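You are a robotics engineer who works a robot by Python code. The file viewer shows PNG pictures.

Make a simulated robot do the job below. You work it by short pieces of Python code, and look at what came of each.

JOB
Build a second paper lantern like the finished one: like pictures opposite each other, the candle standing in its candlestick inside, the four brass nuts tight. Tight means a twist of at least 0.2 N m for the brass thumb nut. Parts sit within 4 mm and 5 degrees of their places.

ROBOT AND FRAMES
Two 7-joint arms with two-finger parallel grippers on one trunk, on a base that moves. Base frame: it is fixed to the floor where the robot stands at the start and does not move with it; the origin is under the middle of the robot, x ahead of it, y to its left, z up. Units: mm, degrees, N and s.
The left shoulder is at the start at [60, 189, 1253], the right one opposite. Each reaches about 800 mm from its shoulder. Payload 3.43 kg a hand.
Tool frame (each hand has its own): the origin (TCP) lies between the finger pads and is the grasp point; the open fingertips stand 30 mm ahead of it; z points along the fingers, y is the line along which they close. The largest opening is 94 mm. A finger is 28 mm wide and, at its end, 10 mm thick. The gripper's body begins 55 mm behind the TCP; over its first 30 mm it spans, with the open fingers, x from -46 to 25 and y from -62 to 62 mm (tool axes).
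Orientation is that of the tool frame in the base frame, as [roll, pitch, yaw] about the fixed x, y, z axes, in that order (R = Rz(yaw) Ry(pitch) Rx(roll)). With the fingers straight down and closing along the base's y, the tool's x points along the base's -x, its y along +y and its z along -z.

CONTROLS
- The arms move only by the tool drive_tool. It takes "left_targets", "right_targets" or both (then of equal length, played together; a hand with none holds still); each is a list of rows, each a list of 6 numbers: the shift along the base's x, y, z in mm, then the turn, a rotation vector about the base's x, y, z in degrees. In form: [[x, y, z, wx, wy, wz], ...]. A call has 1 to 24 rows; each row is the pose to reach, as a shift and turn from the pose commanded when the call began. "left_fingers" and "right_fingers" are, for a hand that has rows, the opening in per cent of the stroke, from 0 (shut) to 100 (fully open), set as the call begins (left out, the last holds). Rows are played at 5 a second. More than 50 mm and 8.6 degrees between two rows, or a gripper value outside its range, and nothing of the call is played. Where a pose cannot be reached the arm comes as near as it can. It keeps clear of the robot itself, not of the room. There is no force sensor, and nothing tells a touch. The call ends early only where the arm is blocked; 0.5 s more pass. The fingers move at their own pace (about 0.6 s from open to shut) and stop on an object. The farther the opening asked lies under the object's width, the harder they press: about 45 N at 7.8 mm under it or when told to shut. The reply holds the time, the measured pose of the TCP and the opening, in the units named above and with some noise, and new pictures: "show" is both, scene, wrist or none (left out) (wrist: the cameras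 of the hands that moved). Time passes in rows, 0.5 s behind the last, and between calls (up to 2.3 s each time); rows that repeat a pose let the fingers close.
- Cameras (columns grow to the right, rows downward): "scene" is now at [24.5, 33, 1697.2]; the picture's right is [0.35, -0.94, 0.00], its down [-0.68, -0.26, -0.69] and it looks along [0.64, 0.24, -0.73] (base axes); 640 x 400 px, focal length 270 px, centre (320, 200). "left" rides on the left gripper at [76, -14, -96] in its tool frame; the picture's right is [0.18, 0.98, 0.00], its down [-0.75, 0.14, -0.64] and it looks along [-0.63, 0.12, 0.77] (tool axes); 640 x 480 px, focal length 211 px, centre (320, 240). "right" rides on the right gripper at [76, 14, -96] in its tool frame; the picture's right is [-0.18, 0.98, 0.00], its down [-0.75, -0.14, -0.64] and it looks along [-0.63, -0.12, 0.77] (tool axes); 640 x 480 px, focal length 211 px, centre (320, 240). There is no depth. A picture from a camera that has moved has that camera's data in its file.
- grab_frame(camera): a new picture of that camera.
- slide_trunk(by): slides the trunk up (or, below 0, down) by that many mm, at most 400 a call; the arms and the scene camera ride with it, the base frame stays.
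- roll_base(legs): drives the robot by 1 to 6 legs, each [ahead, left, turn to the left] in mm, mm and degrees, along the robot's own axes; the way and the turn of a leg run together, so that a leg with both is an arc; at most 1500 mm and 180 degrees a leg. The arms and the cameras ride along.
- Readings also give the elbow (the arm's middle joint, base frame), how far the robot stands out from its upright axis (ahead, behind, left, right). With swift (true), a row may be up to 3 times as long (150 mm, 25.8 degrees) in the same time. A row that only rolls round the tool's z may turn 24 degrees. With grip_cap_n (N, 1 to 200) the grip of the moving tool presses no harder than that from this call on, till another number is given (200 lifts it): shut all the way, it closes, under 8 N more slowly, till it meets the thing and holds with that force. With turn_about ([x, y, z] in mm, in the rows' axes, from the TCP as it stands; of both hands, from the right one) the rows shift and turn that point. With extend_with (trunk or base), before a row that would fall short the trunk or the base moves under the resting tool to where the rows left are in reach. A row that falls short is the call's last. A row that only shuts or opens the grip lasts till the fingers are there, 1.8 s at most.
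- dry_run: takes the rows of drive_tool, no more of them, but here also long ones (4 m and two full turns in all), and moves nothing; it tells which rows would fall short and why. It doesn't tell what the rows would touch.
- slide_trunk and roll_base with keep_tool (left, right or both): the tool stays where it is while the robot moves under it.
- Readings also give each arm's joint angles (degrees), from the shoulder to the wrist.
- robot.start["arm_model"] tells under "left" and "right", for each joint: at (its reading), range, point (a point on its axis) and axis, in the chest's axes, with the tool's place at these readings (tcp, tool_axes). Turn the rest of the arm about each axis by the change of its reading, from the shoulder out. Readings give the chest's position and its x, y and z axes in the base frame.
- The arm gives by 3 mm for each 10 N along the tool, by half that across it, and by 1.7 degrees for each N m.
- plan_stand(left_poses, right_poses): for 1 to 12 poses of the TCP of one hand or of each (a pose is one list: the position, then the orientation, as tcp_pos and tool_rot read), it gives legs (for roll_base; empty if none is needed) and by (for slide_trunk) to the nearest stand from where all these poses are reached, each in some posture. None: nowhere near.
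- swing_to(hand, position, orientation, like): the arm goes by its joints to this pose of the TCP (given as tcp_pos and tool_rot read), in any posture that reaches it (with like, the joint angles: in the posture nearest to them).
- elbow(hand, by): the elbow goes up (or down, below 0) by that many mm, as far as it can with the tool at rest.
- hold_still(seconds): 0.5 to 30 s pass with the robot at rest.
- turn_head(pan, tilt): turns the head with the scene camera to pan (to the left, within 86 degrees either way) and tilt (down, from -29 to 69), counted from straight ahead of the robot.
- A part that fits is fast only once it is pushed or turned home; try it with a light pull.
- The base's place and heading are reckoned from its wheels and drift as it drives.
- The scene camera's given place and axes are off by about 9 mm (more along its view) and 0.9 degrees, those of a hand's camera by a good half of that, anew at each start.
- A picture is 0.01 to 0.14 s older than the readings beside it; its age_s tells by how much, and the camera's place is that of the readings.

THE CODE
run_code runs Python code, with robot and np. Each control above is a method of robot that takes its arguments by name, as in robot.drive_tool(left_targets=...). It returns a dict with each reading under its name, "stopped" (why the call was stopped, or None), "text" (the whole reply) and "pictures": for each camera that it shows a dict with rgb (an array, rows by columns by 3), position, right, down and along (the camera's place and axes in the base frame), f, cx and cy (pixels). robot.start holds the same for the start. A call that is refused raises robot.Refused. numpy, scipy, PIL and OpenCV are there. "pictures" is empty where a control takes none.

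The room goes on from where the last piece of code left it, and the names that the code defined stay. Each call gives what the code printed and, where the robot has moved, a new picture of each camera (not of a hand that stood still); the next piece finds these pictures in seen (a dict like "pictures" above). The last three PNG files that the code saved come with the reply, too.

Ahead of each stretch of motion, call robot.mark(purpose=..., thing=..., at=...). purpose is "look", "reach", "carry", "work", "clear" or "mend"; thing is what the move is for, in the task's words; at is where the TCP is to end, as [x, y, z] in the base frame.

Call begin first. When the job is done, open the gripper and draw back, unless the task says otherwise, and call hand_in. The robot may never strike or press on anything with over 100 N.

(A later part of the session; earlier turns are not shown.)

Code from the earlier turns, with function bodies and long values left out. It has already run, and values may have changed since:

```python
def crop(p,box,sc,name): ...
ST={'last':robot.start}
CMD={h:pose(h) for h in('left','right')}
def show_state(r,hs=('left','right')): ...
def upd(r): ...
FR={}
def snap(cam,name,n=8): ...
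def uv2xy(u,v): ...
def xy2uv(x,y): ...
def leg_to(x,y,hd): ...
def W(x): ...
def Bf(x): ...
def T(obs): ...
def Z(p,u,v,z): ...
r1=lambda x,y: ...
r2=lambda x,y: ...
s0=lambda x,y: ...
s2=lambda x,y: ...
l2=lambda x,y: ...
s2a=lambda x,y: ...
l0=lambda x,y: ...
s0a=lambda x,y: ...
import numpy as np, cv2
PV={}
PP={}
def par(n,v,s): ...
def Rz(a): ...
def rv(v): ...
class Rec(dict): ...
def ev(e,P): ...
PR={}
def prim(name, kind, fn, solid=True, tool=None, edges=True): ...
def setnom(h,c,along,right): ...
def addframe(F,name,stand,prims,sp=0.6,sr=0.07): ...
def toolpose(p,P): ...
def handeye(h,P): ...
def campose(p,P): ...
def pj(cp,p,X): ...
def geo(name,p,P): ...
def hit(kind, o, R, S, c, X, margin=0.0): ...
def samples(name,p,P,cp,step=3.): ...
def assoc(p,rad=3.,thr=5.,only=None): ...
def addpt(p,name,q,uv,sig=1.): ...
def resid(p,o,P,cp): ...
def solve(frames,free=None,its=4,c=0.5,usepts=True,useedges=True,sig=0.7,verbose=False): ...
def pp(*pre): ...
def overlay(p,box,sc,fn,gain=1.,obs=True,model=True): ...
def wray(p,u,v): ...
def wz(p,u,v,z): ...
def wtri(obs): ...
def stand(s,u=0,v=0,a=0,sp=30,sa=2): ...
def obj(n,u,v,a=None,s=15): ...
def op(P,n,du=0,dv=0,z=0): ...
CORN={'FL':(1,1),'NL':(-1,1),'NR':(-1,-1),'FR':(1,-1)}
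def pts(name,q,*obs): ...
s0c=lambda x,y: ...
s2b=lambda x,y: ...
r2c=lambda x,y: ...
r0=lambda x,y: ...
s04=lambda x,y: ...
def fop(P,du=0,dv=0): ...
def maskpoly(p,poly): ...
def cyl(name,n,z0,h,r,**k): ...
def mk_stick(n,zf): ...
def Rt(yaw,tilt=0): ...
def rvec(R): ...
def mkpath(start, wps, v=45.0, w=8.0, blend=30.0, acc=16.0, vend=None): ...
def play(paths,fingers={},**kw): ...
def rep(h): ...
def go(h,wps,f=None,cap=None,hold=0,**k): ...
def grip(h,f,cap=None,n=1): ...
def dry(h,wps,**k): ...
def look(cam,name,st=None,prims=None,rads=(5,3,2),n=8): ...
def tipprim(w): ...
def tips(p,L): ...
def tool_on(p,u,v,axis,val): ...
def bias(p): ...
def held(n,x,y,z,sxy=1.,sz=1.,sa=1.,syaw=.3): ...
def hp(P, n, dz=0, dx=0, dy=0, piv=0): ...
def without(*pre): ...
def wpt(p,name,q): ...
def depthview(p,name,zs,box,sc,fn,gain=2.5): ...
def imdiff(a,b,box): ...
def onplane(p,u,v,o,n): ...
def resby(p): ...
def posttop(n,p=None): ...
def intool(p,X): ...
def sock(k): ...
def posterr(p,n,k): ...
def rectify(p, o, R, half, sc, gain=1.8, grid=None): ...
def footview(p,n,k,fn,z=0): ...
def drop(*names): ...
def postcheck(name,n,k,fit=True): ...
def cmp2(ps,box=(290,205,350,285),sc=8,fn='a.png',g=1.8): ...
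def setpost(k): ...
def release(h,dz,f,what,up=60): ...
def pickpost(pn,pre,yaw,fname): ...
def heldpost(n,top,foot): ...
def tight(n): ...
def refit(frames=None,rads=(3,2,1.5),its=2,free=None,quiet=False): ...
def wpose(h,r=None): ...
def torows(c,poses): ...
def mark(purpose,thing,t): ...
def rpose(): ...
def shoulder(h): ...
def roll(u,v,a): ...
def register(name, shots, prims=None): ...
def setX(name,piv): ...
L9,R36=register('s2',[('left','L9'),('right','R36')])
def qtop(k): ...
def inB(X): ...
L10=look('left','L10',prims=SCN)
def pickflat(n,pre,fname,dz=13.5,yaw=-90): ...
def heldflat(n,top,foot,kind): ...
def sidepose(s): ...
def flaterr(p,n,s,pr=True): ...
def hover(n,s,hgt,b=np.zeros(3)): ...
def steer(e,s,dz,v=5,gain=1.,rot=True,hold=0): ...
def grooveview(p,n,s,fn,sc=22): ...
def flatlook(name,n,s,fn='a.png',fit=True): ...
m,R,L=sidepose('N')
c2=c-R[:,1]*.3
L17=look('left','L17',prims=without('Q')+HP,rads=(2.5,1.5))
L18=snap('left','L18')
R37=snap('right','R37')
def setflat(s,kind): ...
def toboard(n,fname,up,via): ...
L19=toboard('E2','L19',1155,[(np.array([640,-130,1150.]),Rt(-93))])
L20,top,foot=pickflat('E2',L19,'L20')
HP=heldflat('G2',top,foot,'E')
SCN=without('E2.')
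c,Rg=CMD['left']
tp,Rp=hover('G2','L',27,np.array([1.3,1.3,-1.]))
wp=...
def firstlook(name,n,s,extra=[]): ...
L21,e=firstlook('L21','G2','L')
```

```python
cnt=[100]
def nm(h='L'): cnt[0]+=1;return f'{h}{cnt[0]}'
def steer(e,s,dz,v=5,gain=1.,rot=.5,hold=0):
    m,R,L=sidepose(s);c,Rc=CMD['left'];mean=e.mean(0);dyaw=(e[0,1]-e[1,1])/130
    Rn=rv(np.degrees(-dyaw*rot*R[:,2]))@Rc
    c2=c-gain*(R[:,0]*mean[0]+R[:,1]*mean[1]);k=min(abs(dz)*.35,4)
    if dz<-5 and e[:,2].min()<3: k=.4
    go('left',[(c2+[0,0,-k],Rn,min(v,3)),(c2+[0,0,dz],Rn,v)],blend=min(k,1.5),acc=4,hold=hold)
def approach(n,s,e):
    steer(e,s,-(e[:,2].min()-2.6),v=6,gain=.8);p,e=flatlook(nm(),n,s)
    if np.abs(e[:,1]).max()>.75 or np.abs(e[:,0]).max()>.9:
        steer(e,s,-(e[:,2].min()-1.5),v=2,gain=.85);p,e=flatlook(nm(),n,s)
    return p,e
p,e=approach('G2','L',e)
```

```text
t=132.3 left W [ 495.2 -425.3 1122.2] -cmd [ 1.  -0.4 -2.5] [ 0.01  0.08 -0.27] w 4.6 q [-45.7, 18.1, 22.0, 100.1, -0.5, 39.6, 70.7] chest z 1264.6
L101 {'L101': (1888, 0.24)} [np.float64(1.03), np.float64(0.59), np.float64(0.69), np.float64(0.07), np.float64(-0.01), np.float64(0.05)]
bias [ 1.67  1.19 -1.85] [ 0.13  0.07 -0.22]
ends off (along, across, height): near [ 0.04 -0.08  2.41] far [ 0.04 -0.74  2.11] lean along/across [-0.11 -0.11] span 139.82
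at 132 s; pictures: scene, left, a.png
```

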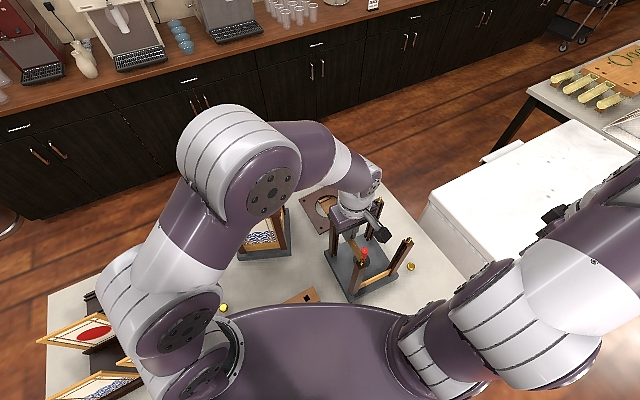

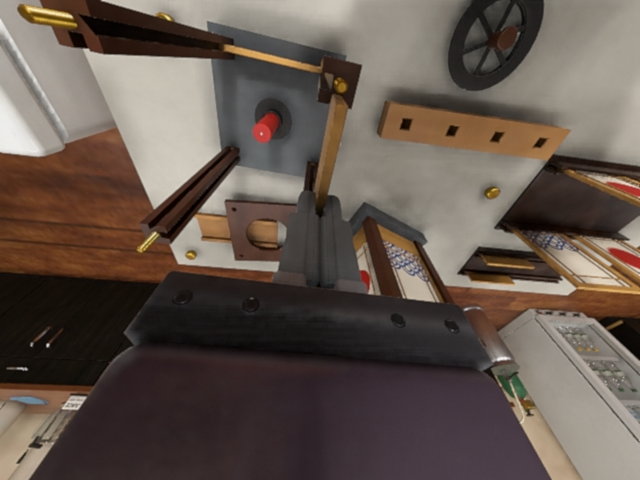

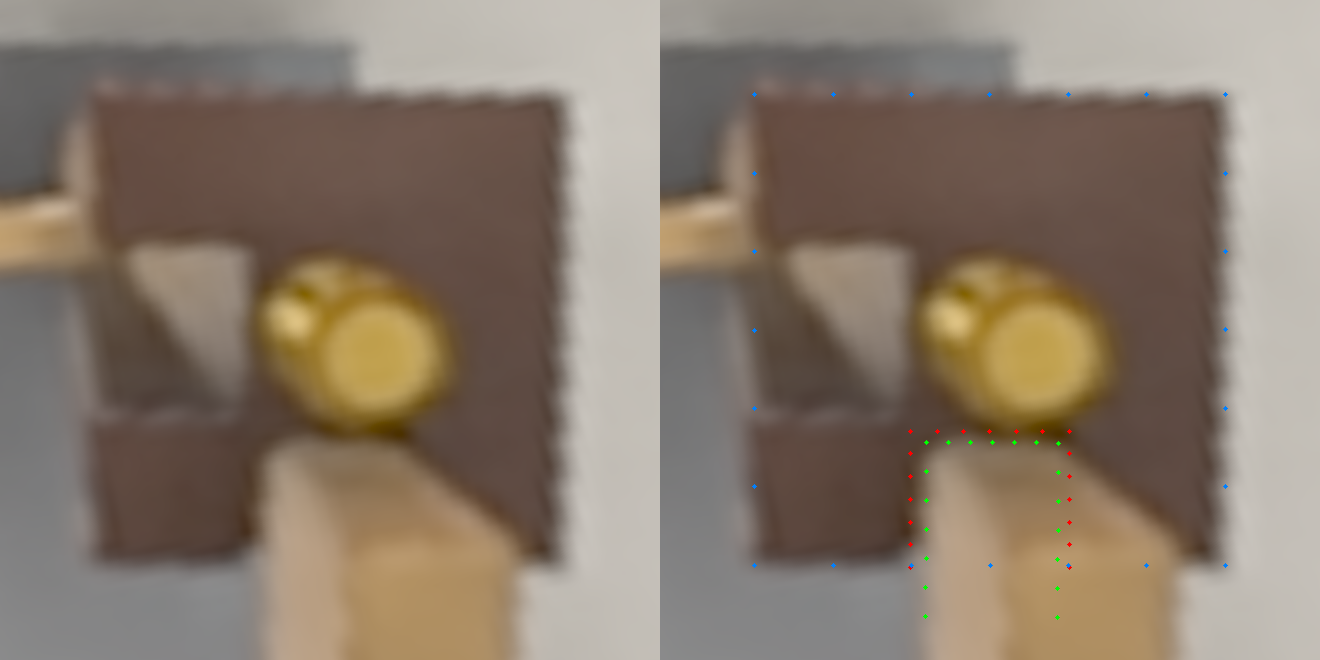

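```python
def enter(n,s,p,e,depth=7):
    b0=bias(p)[0][2];steer(e,s,-(e[:,2].min()+depth),v=2.5,gain=.7)
    p2,e2=flatlook(nm(),n,s)
    sv={k:PV[k] for k in PV if k.startswith(n+'.')};sp={k:PP[k] for k in sv}
    for q,sg in dict(x=2,z=3,ry=3).items(): PP[n+'.'+q]=(PV[n+'.'+q],sg)
    refit([p2],free=lambda m:m in(n+'.x',n+'.z',n+'.ry'),rads=(4,2,1.5),quiet=True);d=[round(PV[n+'.'+q]-sv[n+'.'+q],2) for q in('x','z','ry')];PV.update(sv);PP.update(sp)
    dz=bias(p2)[0][2]-b0;print('z lag',round(dz,2),'slip x,z,ry',d);cmp2([p,p2],(280,50,400,230),5.5,'b.png',1.4)
    return p2,e2,(dz<1.5 and abs(d[2])<1.2 and abs(d[1])<2)
def sinkboard(n,s,e):
    c,Rp=CMD['left'];m,R,L=sidepose(s);mean=e.mean(0);c2=c-.6*(R[:,0]*mean[0]+R[:,1]*mean[1])
    go('left',[(c2+[0,0,-104-mean[2]],Rp)],v=16,acc=7)
    t,_=wpose('left');assert abs(t[2]-CMD['left'][0][2]+1)<3
    mark('clear','skirt board',CMD['left'][0]+[0,0,140]);grip('left',30,n=2);setflat(s,'E')
p2,e2,ok=enter('G2','L',p,e);assert ok
sinkboard('G2','L',e2)
R38=look('right',nm('R'),prims=without('A','E','R'),rads=(3,1.5));drop(R38['name']);_=overlay(R38,(380,130,640,330),4.5,'a.png',1.5)
```

```text
t=133.4 left W [ 496.3 -424.8 1114.7] -cmd [ 2.  -0.2 -0.9] [0.21 0.06 0.18] w 4.6 q [-45.8, 18.9, 22.6, 100.0, -0.5, 38.4, 71.4] chest z 1264.6
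L102 {'L102': (1858, 0.24)} [np.float64(-0.63), np.float64(0.69), np.float64(0.29), np.float64(0.05), np.float64(0.02), np.float64(0.02)]
bias [ 0.75  0.89 -0.74] [0.22 0.08 0.13]
ends off (along, across, height): near [ 0.89 -0.68 -5.57] far [ 0.89 -0.19 -5.91] lean along/across [-0.13 -0.2 ] span 139.88
z lag 1.11 slip x,z,ry [np.float64(-0.13), np.float64(0.33), np.float64(-0.04)]
t=135.3 left W [ 495.9 -425.2 1016.6] -cmd [ 1.1 -0.8 -0.8] [0.21 0.06 0.18] w 4.6 q [-45.7, 30.1, 29.1, 96.2, -0.7, 24.6, 71.5] chest z 1264.6
t=136.1 left W [ 495.8 -425.1 1017. ] -cmd [ 1.  -0.7 -0.4] [0.21 0.06 0.18] w 29.6 q [-45.7, 30.0, 29.0, 96.3, -0.7, 24.7, 71.5] chest z 1264.6
R103 {'R103': (1172, 0.18)} [np.float64(0.46), np.float64(0.2), np.float64(-0.16), np.float64(0.0), np.float64(-0.03), np.float64(0.01)]
at 136 s; pictures: scene, left, b.png, a.png
```

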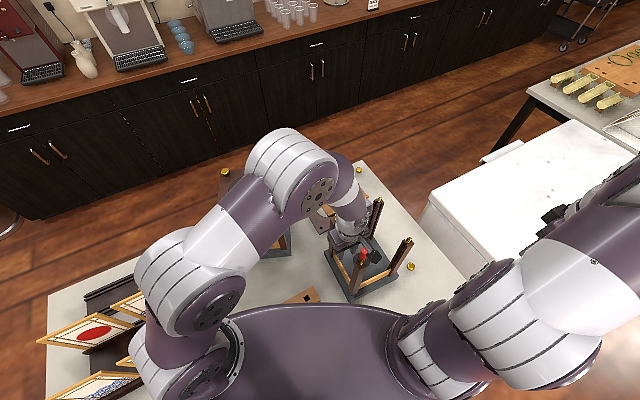

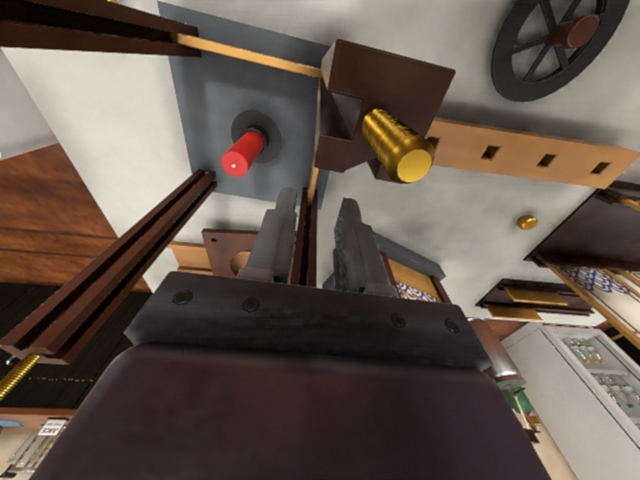

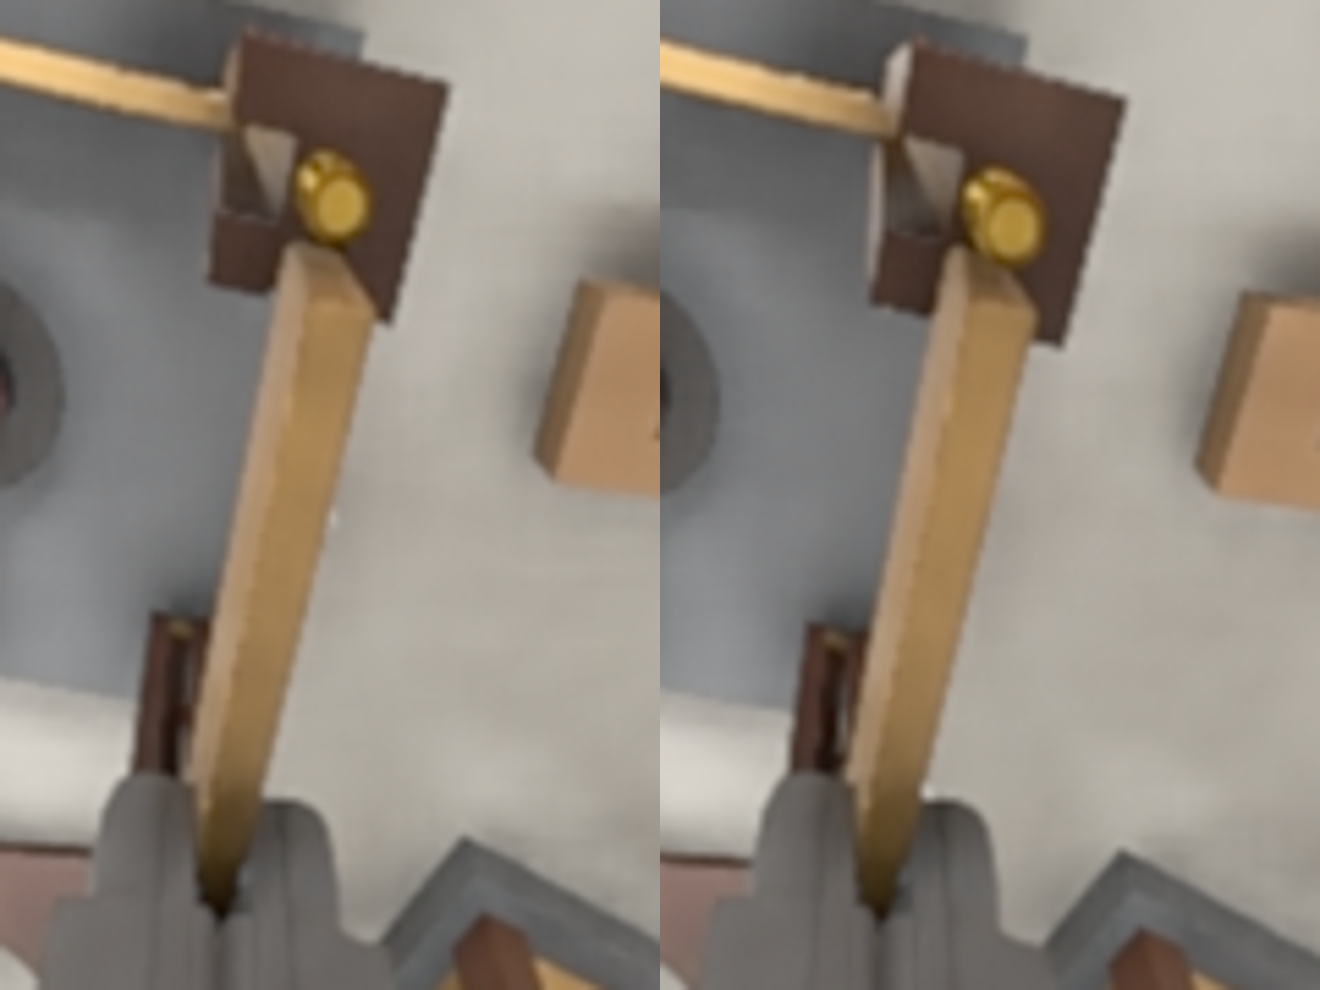

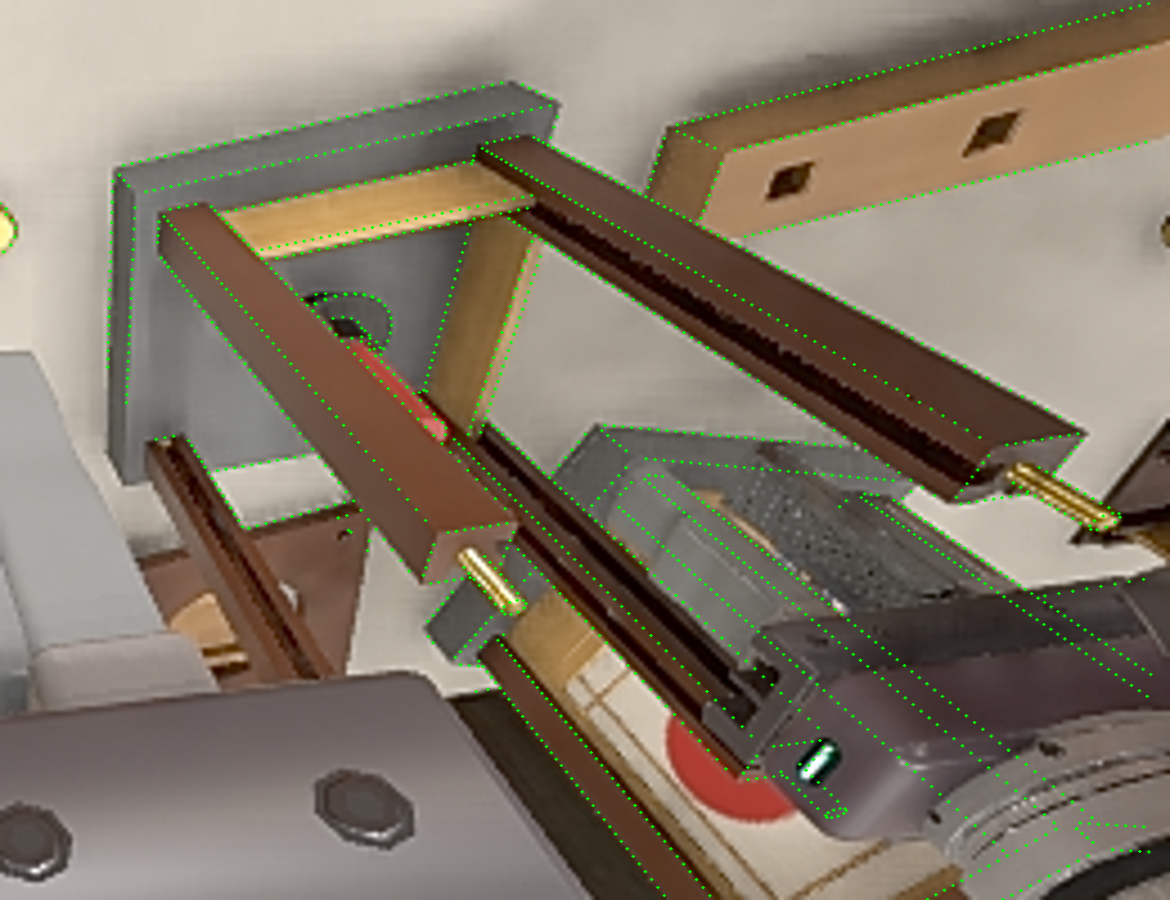

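```python
def trunk(by):
    z0=ST['last']['chest position'][2];r=upd(robot.slide_trunk(by=by));dz=r['chest position'][2]-z0;print('trunk',r['stopped'],round(dz,1),r['trunk travel left (down, up)'])
    for h in CMD:
        CMD[h]=(CMD[h][0]+[0,0,by if abs(dz-by)<2.5 else dz],CMD[h][1]);rep(h)
trunk(112)
def toboard(n,fname,up,via):
    c,Rc=CMD['left'];tE=wpt(L9,n+'.box',(0,0,1));Rg=Rt(-90+PV[n+'.a'])
    wp=[(np.r_[c[:2],up],Rc,35)]+via+[(np.r_[max(tE[0]-35,766),tE[1]-25,1080],Rg),(tE+[0,0,125],Rg),(tE+[0,0,72],Rg,25)]
    dry('left',wp+[(tE+[0,0,13],Rg)])
    mark('reach','skirt board',tE+[0,0,14]);go('left',wp,blend=22,f=30)
    p=look('left',fname);refit([p,L10],rads=(2,1.5),free=lambda m:m.startswith((n+'.',fname+'.')),quiet=True);print(bias(p));pp(n);return p
L22=toboard('E3','L22',1150,[(np.array([630,-150,1155.]),Rt(-52))])
L23,top,foot=pickflat('E3',L22,'L23')
_=overlay(L23,(200,20,460,300),4,'a.png',1.4)
```

```text
trunk None 111.6 [-949.0, 41.0]
t=138.0 left W [ 495.1 -424.5 1129.1] -cmd [ 0.3 -0.2 -0.3] [0.31 0.06 0.18] w 29.6 q [-45.8, 30.3, 28.5, 96.6, -0.8, 24.6, 71.6] chest z 1376.2
t=138.0 right W [ 234.9 -733.4 1290.5] -cmd [ 1.4 -0.7 -0.5] [ 0.09 -0.03 -0.03] w 46.1 q [56.7, 4.5, 25.9, 102.2, 0.1, 47.4, -79.4] chest z 1376.2
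every row is in reach
t=143.4 left W [834.4 101.5 914.6] -cmd [ 0.2  0.9 -3.6] [-0.   -0.   -0.09] w 29.6 q [49.7, 79.4, 20.2, 52.8, -0.1, 27.5, -111.3] chest z 1376.5
L22 {'L22': (926, 0.2)} [np.float64(-0.6), np.float64(-0.27), np.float64(0.3), np.float64(0.11), np.float64(0.12), np.float64(0.02)]
(array([-0.32054907,  1.65290485, -3.29556451]), array([ 0.19578293,  0.08914588, -0.03634639]))
E3.u=834.47(0.08)  E3.v=99.68(0.29)  E3.a=-1.12(0.10)
t=144.6 left W [837.2  98.5 861. ] -cmd [ 2.4  0.1 -1.3] [ 0.12  0.15 -0.19] w 29.6 q [49.3, 93.3, 15.1, 41.6, -0.1, 29.9, -110.8] chest z 1376.5
L23 {'L23': (673, 0.31)} [np.float64(-1.72), np.float64(-0.32), np.float64(-0.39), np.float64(0.0), np.float64(0.06), np.float64(0.09)]
top [ 0.87 -0.56 14.8 ] foot [ 0.8  -0.44 55.63] ends [65.81 -0.66 14.91] [-64.08  -0.46  14.7 ]
at 145 s; pictures: scene, right, left, a.png
```

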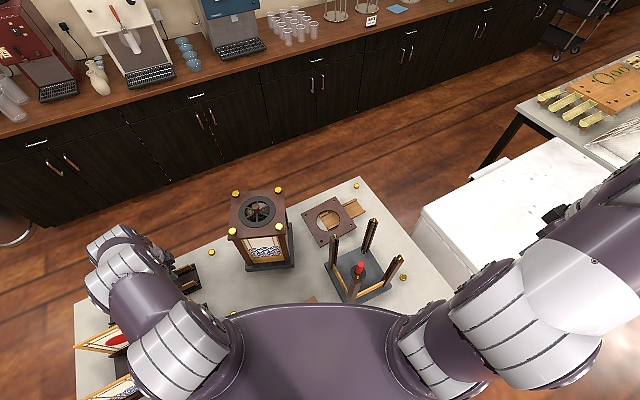

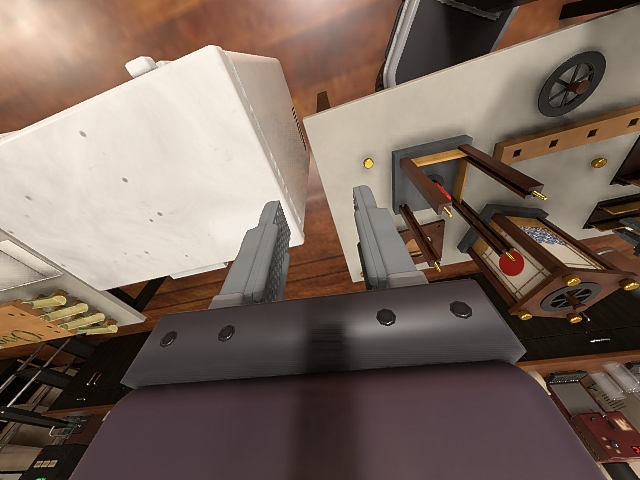

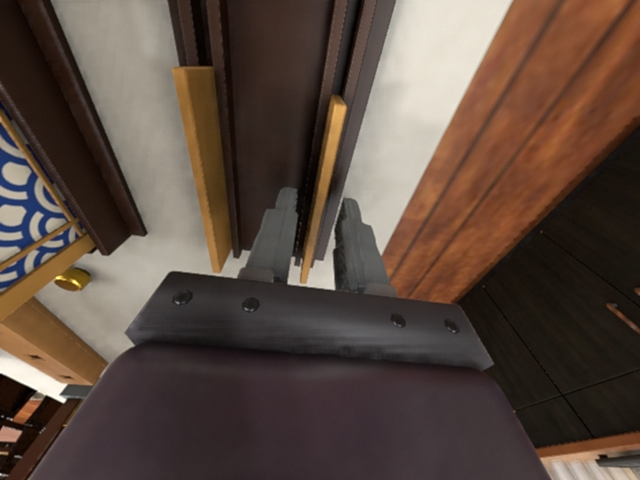

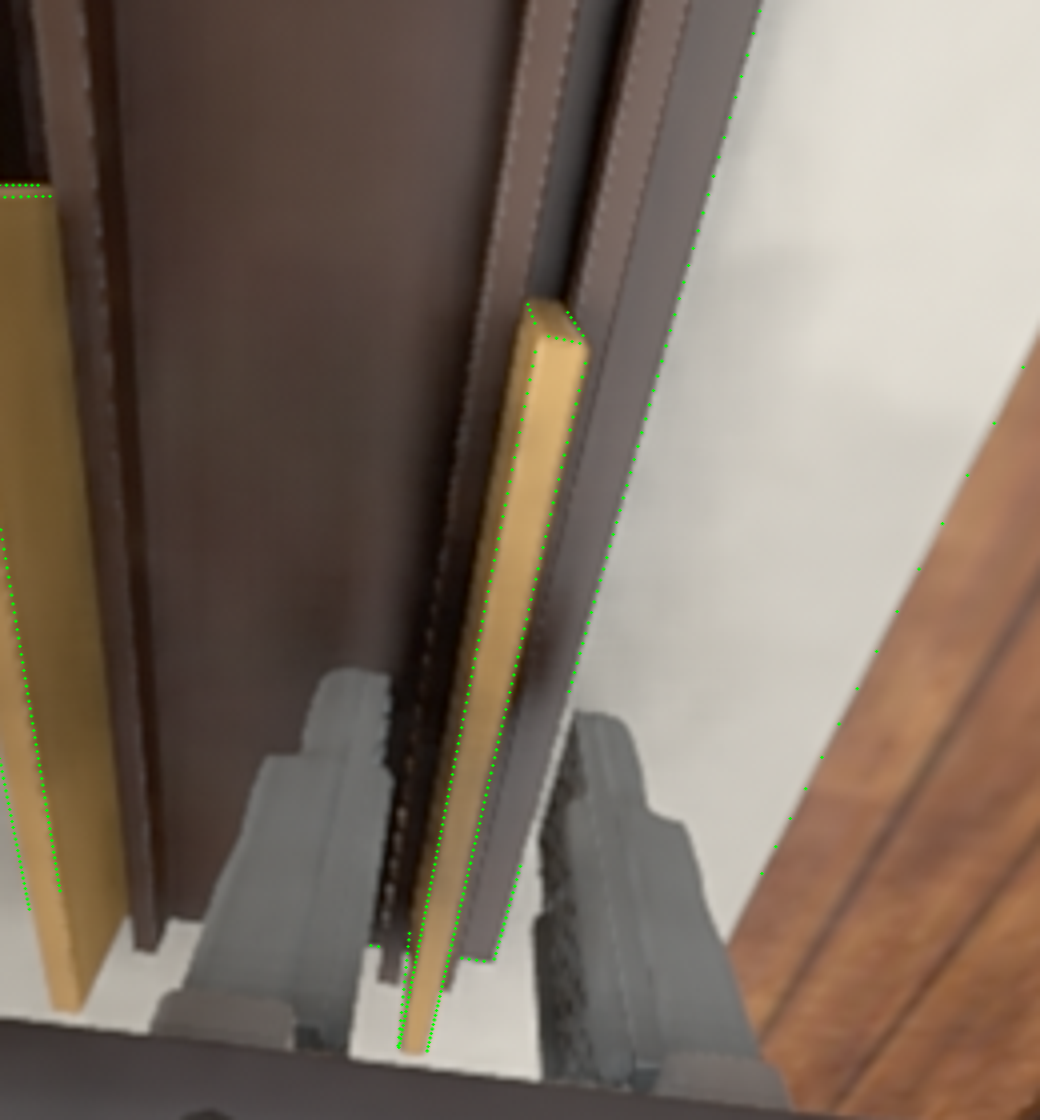

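```python
grip('left',0)
HP=heldflat('G3',top,foot,'E');SCN=without('E3.');c,Rg=CMD['left']
tp,Rp=hover('G3','F',27,np.array([1.5,1.3,-1.]));print(tp)
wp=[(c+[0,0,22],Rg,12),(c+[-4,-2,130],Rg),(np.array([780,70,1110.]),Rg),(np.array([620,-170,1172.]),Rt(-93)),(tp+[5,80,14],Rp),(tp+[0,0,10],Rp),(tp,Rp,10)]
dry('left',wp)
mark('carry','skirt board',tp-[0,0,130])
go('left',wp,blend=30)
L24,e=firstlook('L24','G3','F',extra=[FR['L101'],FR['L102']][:0])
```

```text
t=145.1 left W [835.7  97.1 861. ] -cmd [ 1.  -1.3 -1.3] [ 0.12  0.15 -0.19] w 4.6 q [49.2, 93.2, 15.2, 41.7, -0.2, 29.9, -110.8] chest z 1376.5
[ 557.4969258  -501.43829076 1149.96264981]
every row is in reach
t=150.9 left W [ 558.4 -502.  1151.1] -cmd [ 0.9 -0.6  1.1] [0.11 0.09 0.16] w 4.6 q [-40.5, 42.3, 20.6, 75.4, 0.1, 41.7, -24.2] chest z 1375.7
L24 {'L24': (1375, 0.24)} [np.float64(-0.06), np.float64(0.41), np.float64(0.39), np.float64(-0.1), np.float64(-0.01), np.float64(0.08)]
L24r {'L24r': (1285, 0.16)} [np.float64(0.49), np.float64(0.18), np.float64(-0.28), np.float64(-0.02), np.float64(0.01), np.float64(0.04)]
{'L24': (1363, 0.22), 'L24r': (1288, 0.16)}
G3.x=1.12(0.20)  G3.y=-0.25(0.10)  G3.z=55.75(0.39)  G3.rx=0.02(0.09)  G3.ry=0.01(0.27)  G3.rz=-0.03(0.12)
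bias [1.56 0.89 0.77] [-0.04  0.09  0.17]
{'FL': array([70.31, 70.34]), 'NL': array([-69.68,  70.28]), 'NR': array([-70.04, -70.12]), 'FR': array([ 70.95, -70.37])}
ends off (along, across, height): near [-0.07 -0.74 28.69] far [-0.07 -0.22 28.61] lean along/across [-0.06  0.11] span 140.71
at 151 s; pictures: scene, left, a.png, b.png
```

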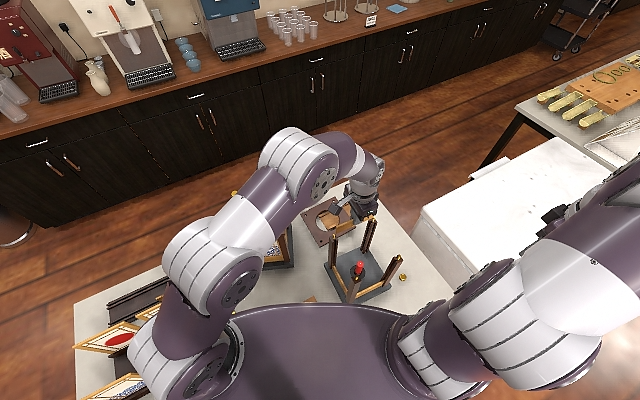

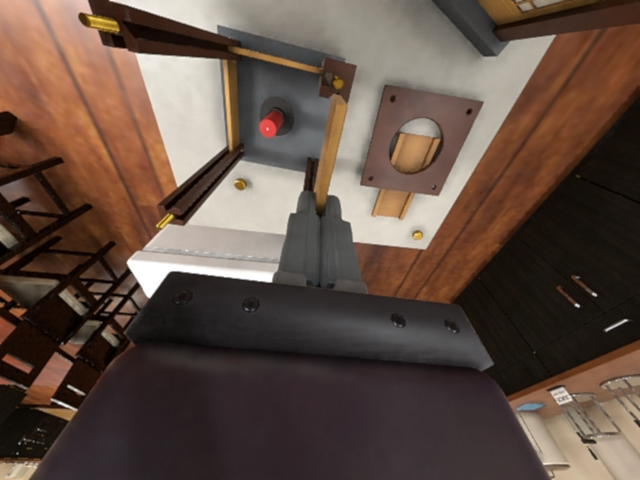

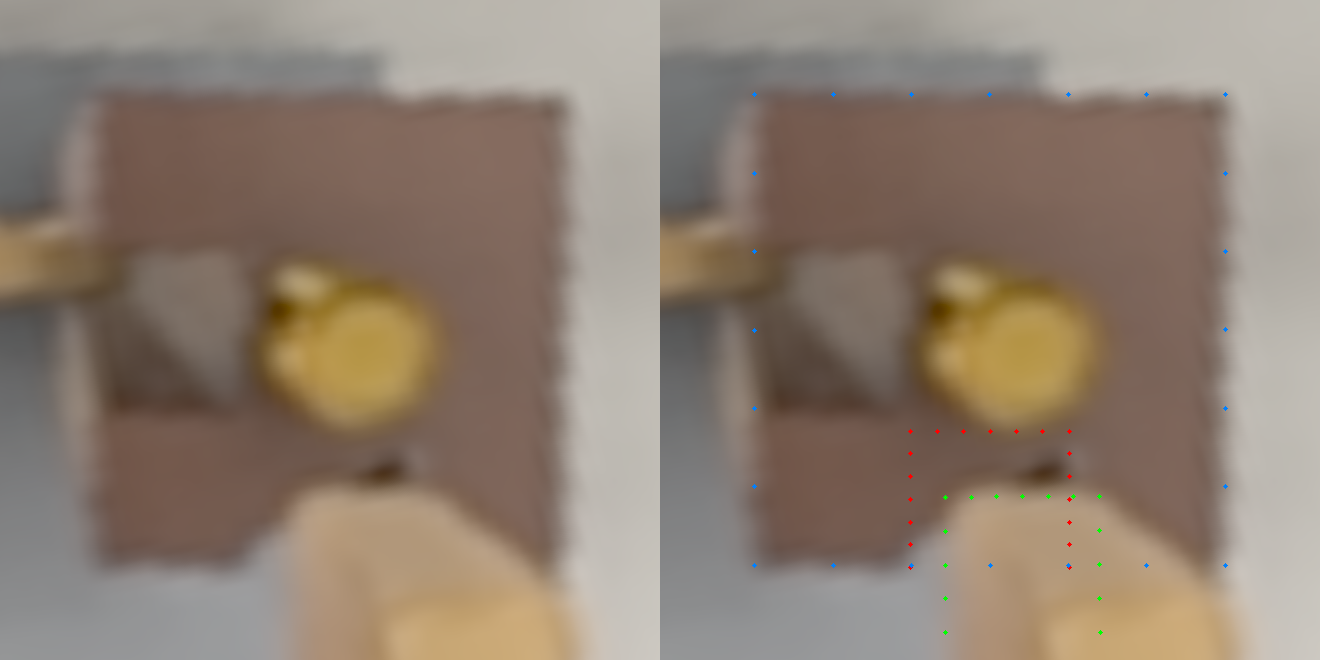

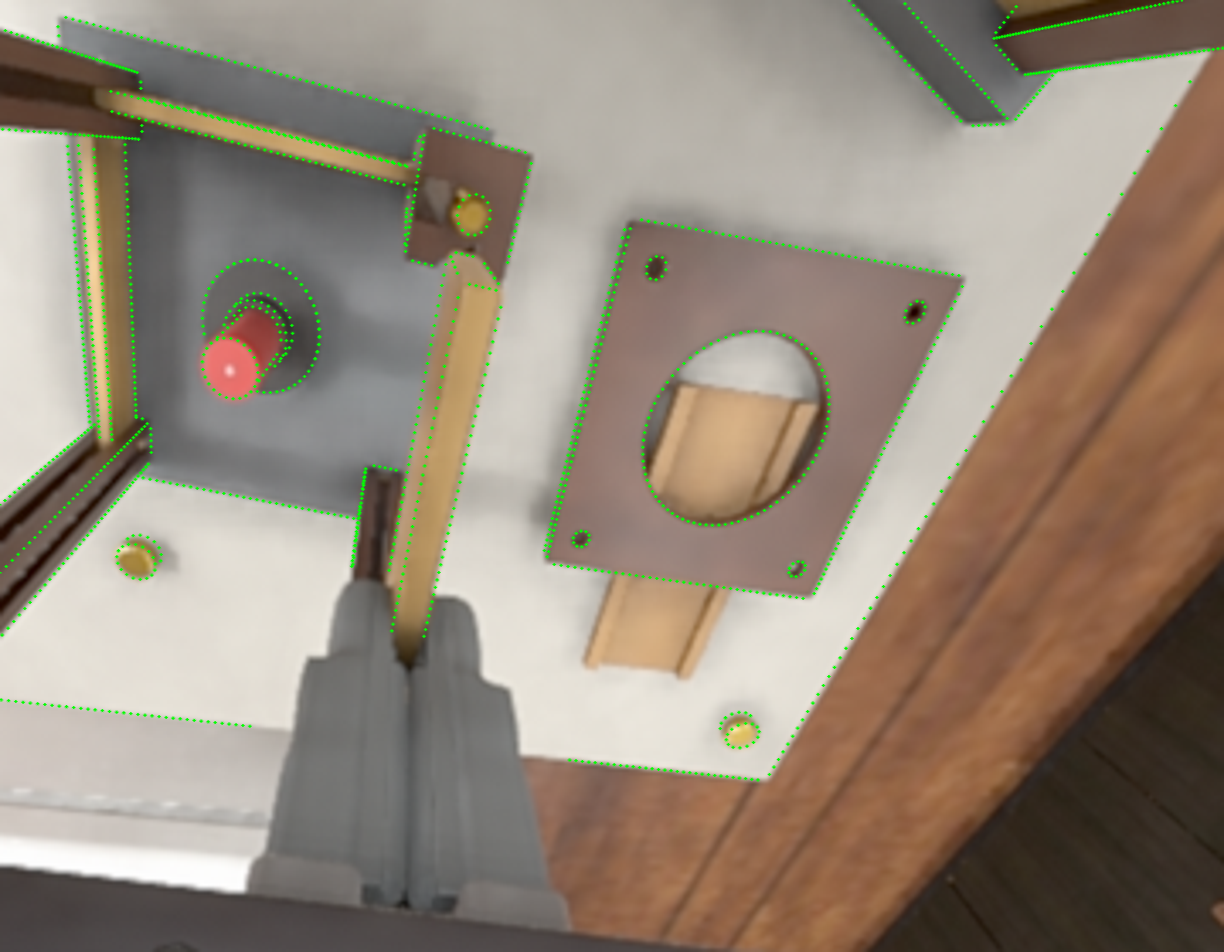

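```python
def settop(k,u=None,v=None):
    cur=inB(qtop(k));d=Rz(PV['B.a'])@np.array([0 if u is None else u-cur[0],0 if v is None else v-cur[1],0])
    PV['Q'+k+'.tu']+=np.degrees(d[0]/231);PV['Q'+k+'.tv']+=np.degrees(d[1]/231)
settop('FR',70.35,-70.3);e=flaterr(L24,'G3','F')
p,e=approach('G3','F',e)
assert np.abs(e[:,1]).max()<.85 and np.abs(e[:,0]).max()<1.1
p2,e2,ok=enter('G3','F',p,e);assert ok
sinkboard('G3','F',e2)
R38=look('right',nm('R'),prims=without('A','E','R'),rads=(3,1.5));drop(R38['name']);_=overlay(R38,(380,120,580,300),5.5,'a.png',1.5)
```

```text
ends off (along, across, height): near [-0.11 -0.72 28.69] far [-0.11  0.35 28.6 ] lean along/across [-0.06  0.11] span 140.64
t=152.5 left W [ 558.3 -500.8 1123.6] -cmd [ 0.6  0.6 -0.4] [ 0.01  0.1  -0.11] w 4.6 q [-40.5, 45.3, 21.7, 74.2, 0.0, 38.9, -24.7] chest z 1375.7
L104 {'L104': (1457, 0.22)} [np.float64(0.83), np.float64(0.31), np.float64(-0.55), np.float64(0.02), np.float64(0.03), np.float64(0.05)]
bias [ 1.25  2.1  -1.06] [ 0.06  0.1  -0.09]
ends off (along, across, height): near [ 1.24 -0.43  0.96] far [ 1.24 -0.48  0.67] lean along/across [-0.15  0.13] span 140.65
t=153.1 left W [ 558.8 -501.3 1124.3] -cmd [ 0.9  1.1 -0.5] [ 0.01  0.1  -0.12] w 4.6 q [-40.5, 45.4, 21.5, 74.0, 0.0, 39.1, -24.7] chest z 1375.7
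L105 {'L105': (1438, 0.22)} [np.float64(0.07), np.float64(0.26), np.float64(-0.15), np.float64(-0.03), np.float64(0.06), np.float64(-0.01)]
bias [ 1.43  1.78 -0.88] [ 0.01  0.08 -0.09]
ends off (along, across, height): near [-0.14  0.15  1.92] far [-0.14  0.15  1.72] lean along/across [-0.11  0.1 ] span 140.61
t=154.3 left W [ 557.2 -501.8 1115.1] -cmd [-0.7  0.5 -1. ] [ 0.01  0.1  -0.12] w 4.6 q [-40.6, 46.6, 21.8, 73.4, 0.1, 38.3, -24.7] chest z 1375.7
L106 {'L106': (1444, 0.23)} [np.float64(1.53), np.float64(0.31), np.float64(-0.54), np.float64(0.04), np.float64(0.04), np.float64(0.05)]
bias [ 0.85  1.9  -1.57] [ 0.08  0.09 -0.1 ]
ends off (along, across, height): near [ 0.08 -0.45 -7.41] far [ 0.08 -0.55 -7.76] lean along/across [-0.18  0.11] span 140.64
z lag -0.68 slip x,z,ry [np.float64(0.31), np.float64(0.3), np.float64(0.72)]
t=156.3 left W [ 559.5 -501.  1018. ] -cmd [ 1.4  1.4 -1.6] [ 0.01  0.1  -0.12] w 4.6 q [-40.5, 61.0, 22.9, 64.5, 0.1, 31.7, -24.7] chest z 1375.7
t=157.1 left W [ 559.5 -501.  1018. ] -cmd [ 1.4  1.4 -1.6] [ 0.11  0.09 -0.12] w 29.6 q [-40.5, 61.0, 22.9, 64.4, 0.0, 31.8, -24.7] chest z 1375.7
R107 {'R107': (1264, 0.17)} [np.float64(0.68), np.float64(0.21), np.float64(-0.36), np.float64(-0.01), np.float64(0.02), np.float64(0.04)]
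at 157 s; pictures: scene, left, b.png, a.png
```

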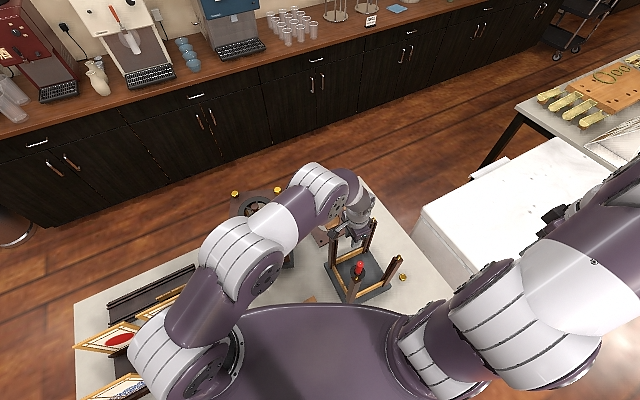

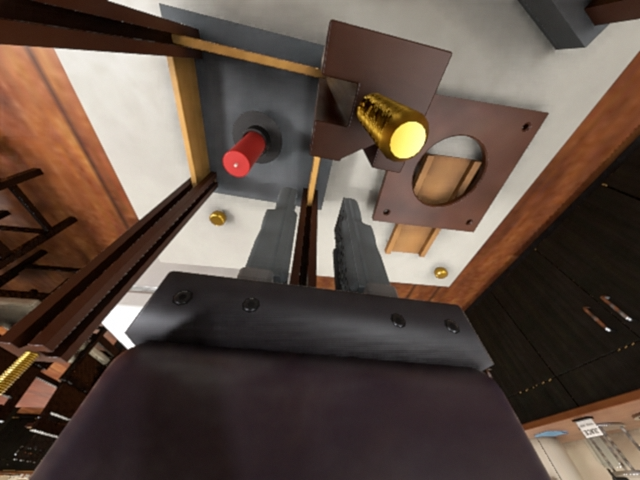

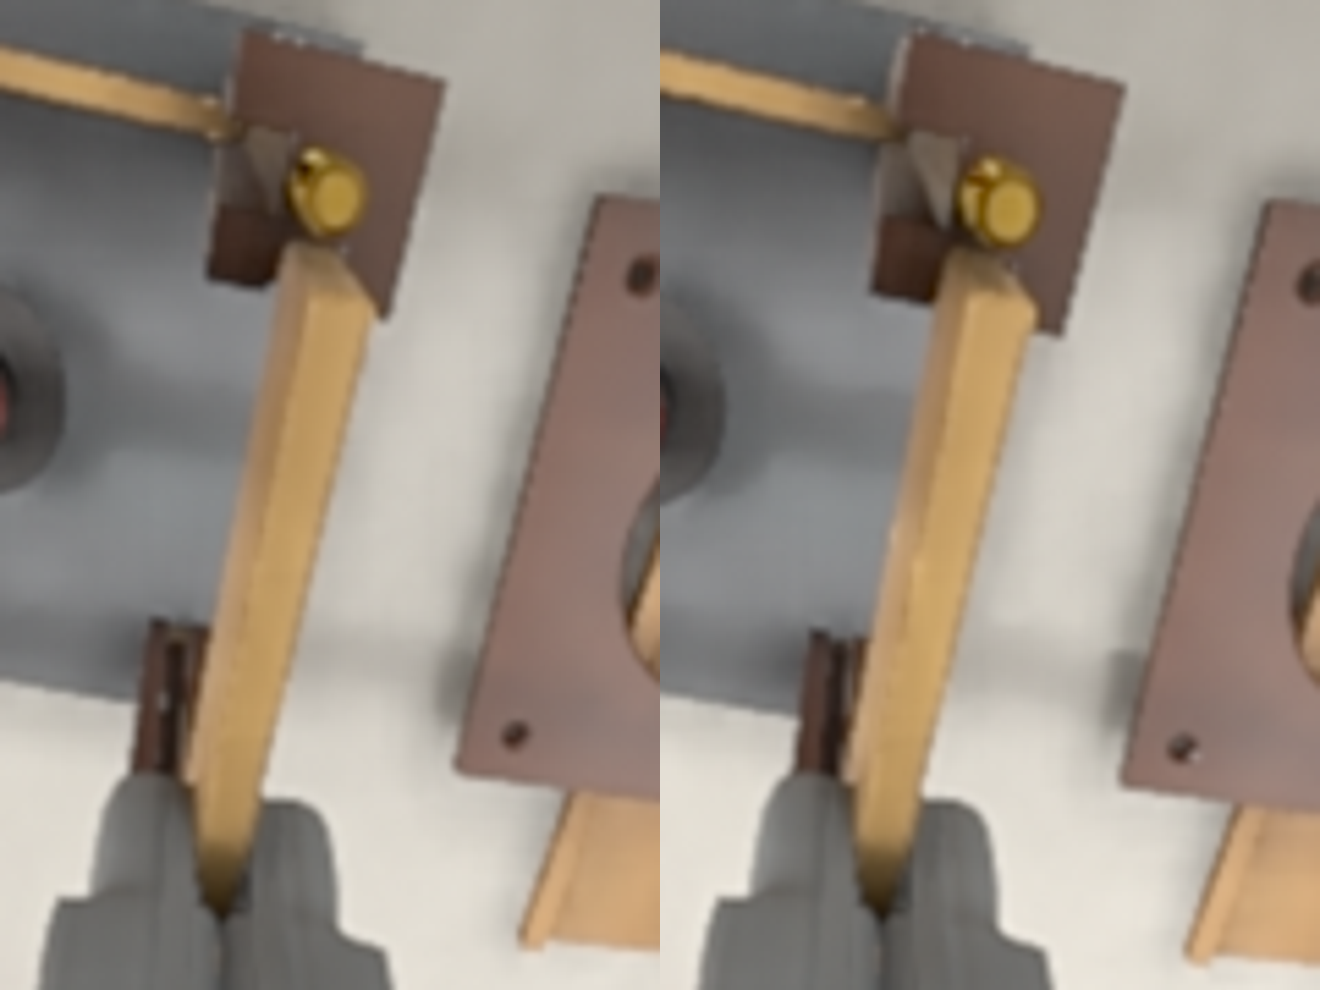

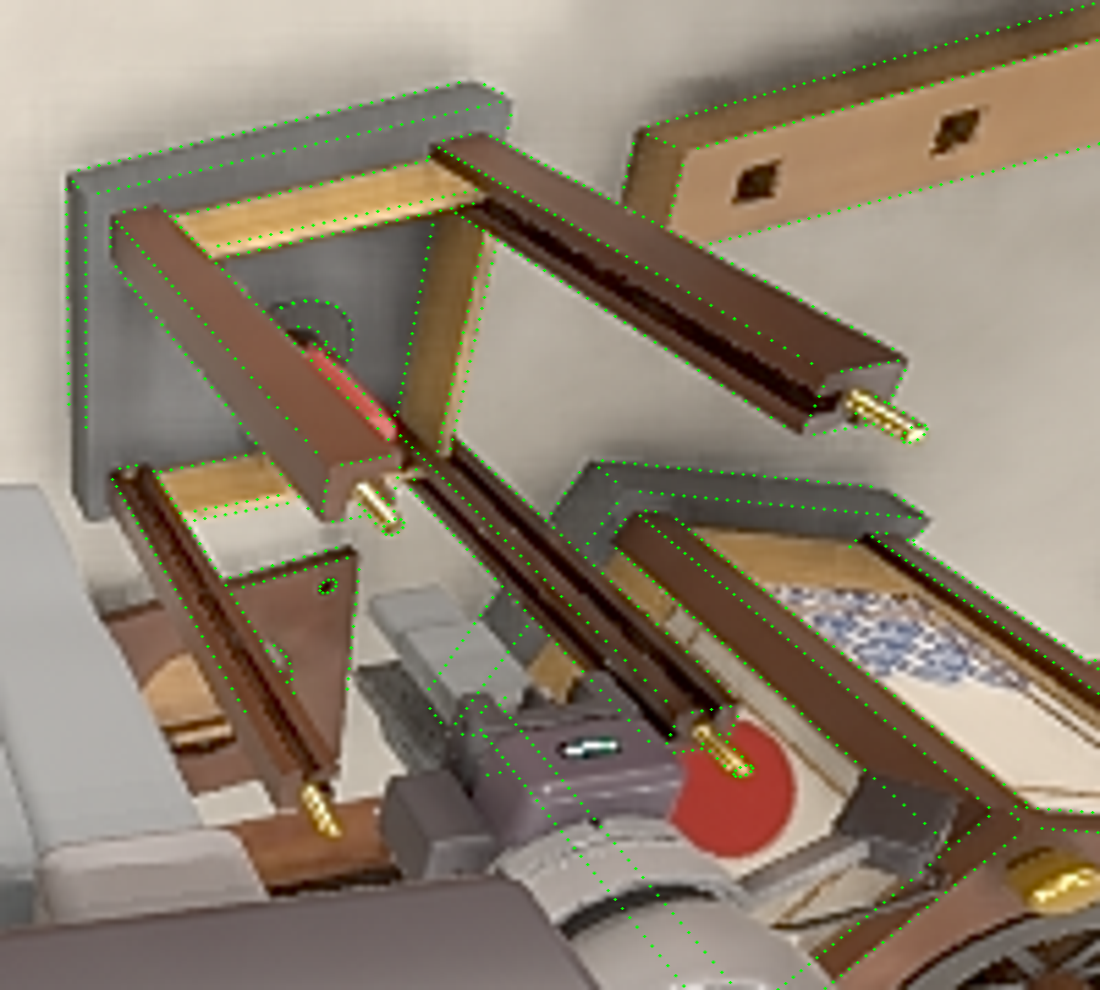

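```python
trunk(39)
L25=toboard('E1','L25',1152,[(np.array([560,-380,1158.]),Rt(-94)),(np.array([630,-150,1150.]),Rt(-93))])
L26,top,foot=pickflat('E1',L25,'L26')
assert abs(top[0])<3.5 and abs(top[1])<2.2 and 11<top[2]<16
grip('left',0)
HP=heldflat('G1',top,foot,'E');SCN=without('E1.');c,Rg=CMD['left']
tp,Rp=hover('G1','R',27,np.array([1.3,1.6,-.5]));print(tp)
wp=[(c+[0,0,22],Rg,12),(c+[0,0,160],Rg),(np.array([755,60,1110.]),Rt(-86)),(np.array([600,-190,1175.]),Rt(-52)),(tp+[20,110,16],Rt(-10)),(tp+[0,0,10],Rp),(tp,Rp,10)]
r=dry('left',wp);assert r['text'].startswith('every')
mark('carry','skirt board',tp-[0,0,130])
go('left',wp,blend=30)
L27,e=firstlook('L27','G1','R')
```

```text
trunk None 39.5 [-988.0, 2.0]
t=158.0 left W [ 558.8 -503.6 1056. ] -cmd [ 0.6 -1.2 -2.6] [ 0.01  0.1  -0.12] w 29.6 q [-40.5, 62.1, 20.7, 65.9, 0.1, 31.4, -24.7] chest z 1415.2
t=158.0 right W [ 234.8 -732.2 1329.4] -cmd [ 1.3  0.5 -0.6] [ 0.09 -0.03 -0.03] w 46.1 q [56.6, 4.3, 26.4, 102.0, 0.1, 47.3, -79.3] chest z 1415.2
every row is in reach
t=163.6 left W [764.2 101.8 915. ] -cmd [-0.9  0.6 -3.2] [ 0.1  -0.   -0.06] w 29.6 q [53.1, 76.8, 29.2, 59.7, -0.3, 14.3, -114.5] chest z 1414.8
L25 {'L25': (633, 0.34)} [np.float64(-0.2), np.float64(0.31), np.float64(-0.72), np.float64(-0.11), np.float64(0.13), np.float64(0.12)]
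(array([-0.40821604,  1.82437953, -4.25416673]), array([0.0458974 , 0.08065218, 0.20463621]))
E1.u=765.12(0.11)  E1.v=101.64(0.24)  E1.a=-1.08(0.11)
t=164.9 left W [766.   98.9 860.1] -cmd [ 0.5 -1.3 -3. ] [ 0.13  0.05 -0.19] w 29.6 q [52.8, 90.4, 24.4, 48.7, -0.2, 16.5, -114.2] chest z 1414.8
L26 {'L26': (418, 0.15)} [np.float64(-0.8), np.float64(0.14), np.float64(-0.09), np.float64(0.0), np.float64(0.02), np.float64(0.15)]
top [ 1.73 -0.76 13.69] foot [ 1.66 -0.78 54.51] ends [66.67 -0.81 13.8 ] [-63.21  -0.71  13.57]
t=165.5 left W [766.2 100.9 860.9] -cmd [ 0.7  0.8 -2.2] [ 0.13  0.15 -0.19] w 5.0 q [52.9, 90.4, 24.3, 48.7, -0.3, 16.6, -114.2] chest z 1414.8
[ 483.69216257 -565.198986   1148.3116476 ]
every row is in reach
t=172.9 left W [ 483.9 -566.4 1147.4] -cmd [ 0.2 -1.2 -0.9] [0.01 0.1  0.12] w 5.0 q [-50.8, 57.3, 14.5, 62.4, 0.3, 45.9, 75.6] chest z 1414.1
L27 {'L27': (1703, 0.24)} [np.float64(-0.33), np.float64(0.19), np.float64(0.05), np.float64(0.19), np.float64(0.01), np.float64(0.04)]
L27r {'L27r': (1249, 0.16)} [np.float64(0.48), np.float64(0.11), np.float64(-0.16), np.float64(-0.04), np.float64(0.03), np.float64(0.07)]
{'L27': (1643, 0.22), 'L27r': (1252, 0.16)}
G1.x=2.00(0.26)  G1.y=-0.22(0.10)  G1.z=54.66(0.39)  G1.rx=0.02(0.09)  G1.ry=-0.14(0.29)  G1.rz=-0.03(0.12)
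bias [-0.37  0.02 -0.99] [0.19 0.09 0.17]
{'FL': array([70.11, 70.58]), 'NL': array([-69.81,  70.43]), 'NR': array([-69.78, -69.93]), 'FR': array([ 70.29, -70.03])}
ends off (along, across, height): near [ 1.97 -2.2  26.44] far [ 1.97 -1.81 26.29] lean along/across [-0.06 -0.16] span 140.08
at 173 s; pictures: scene, right, left, a.png, b.png
```

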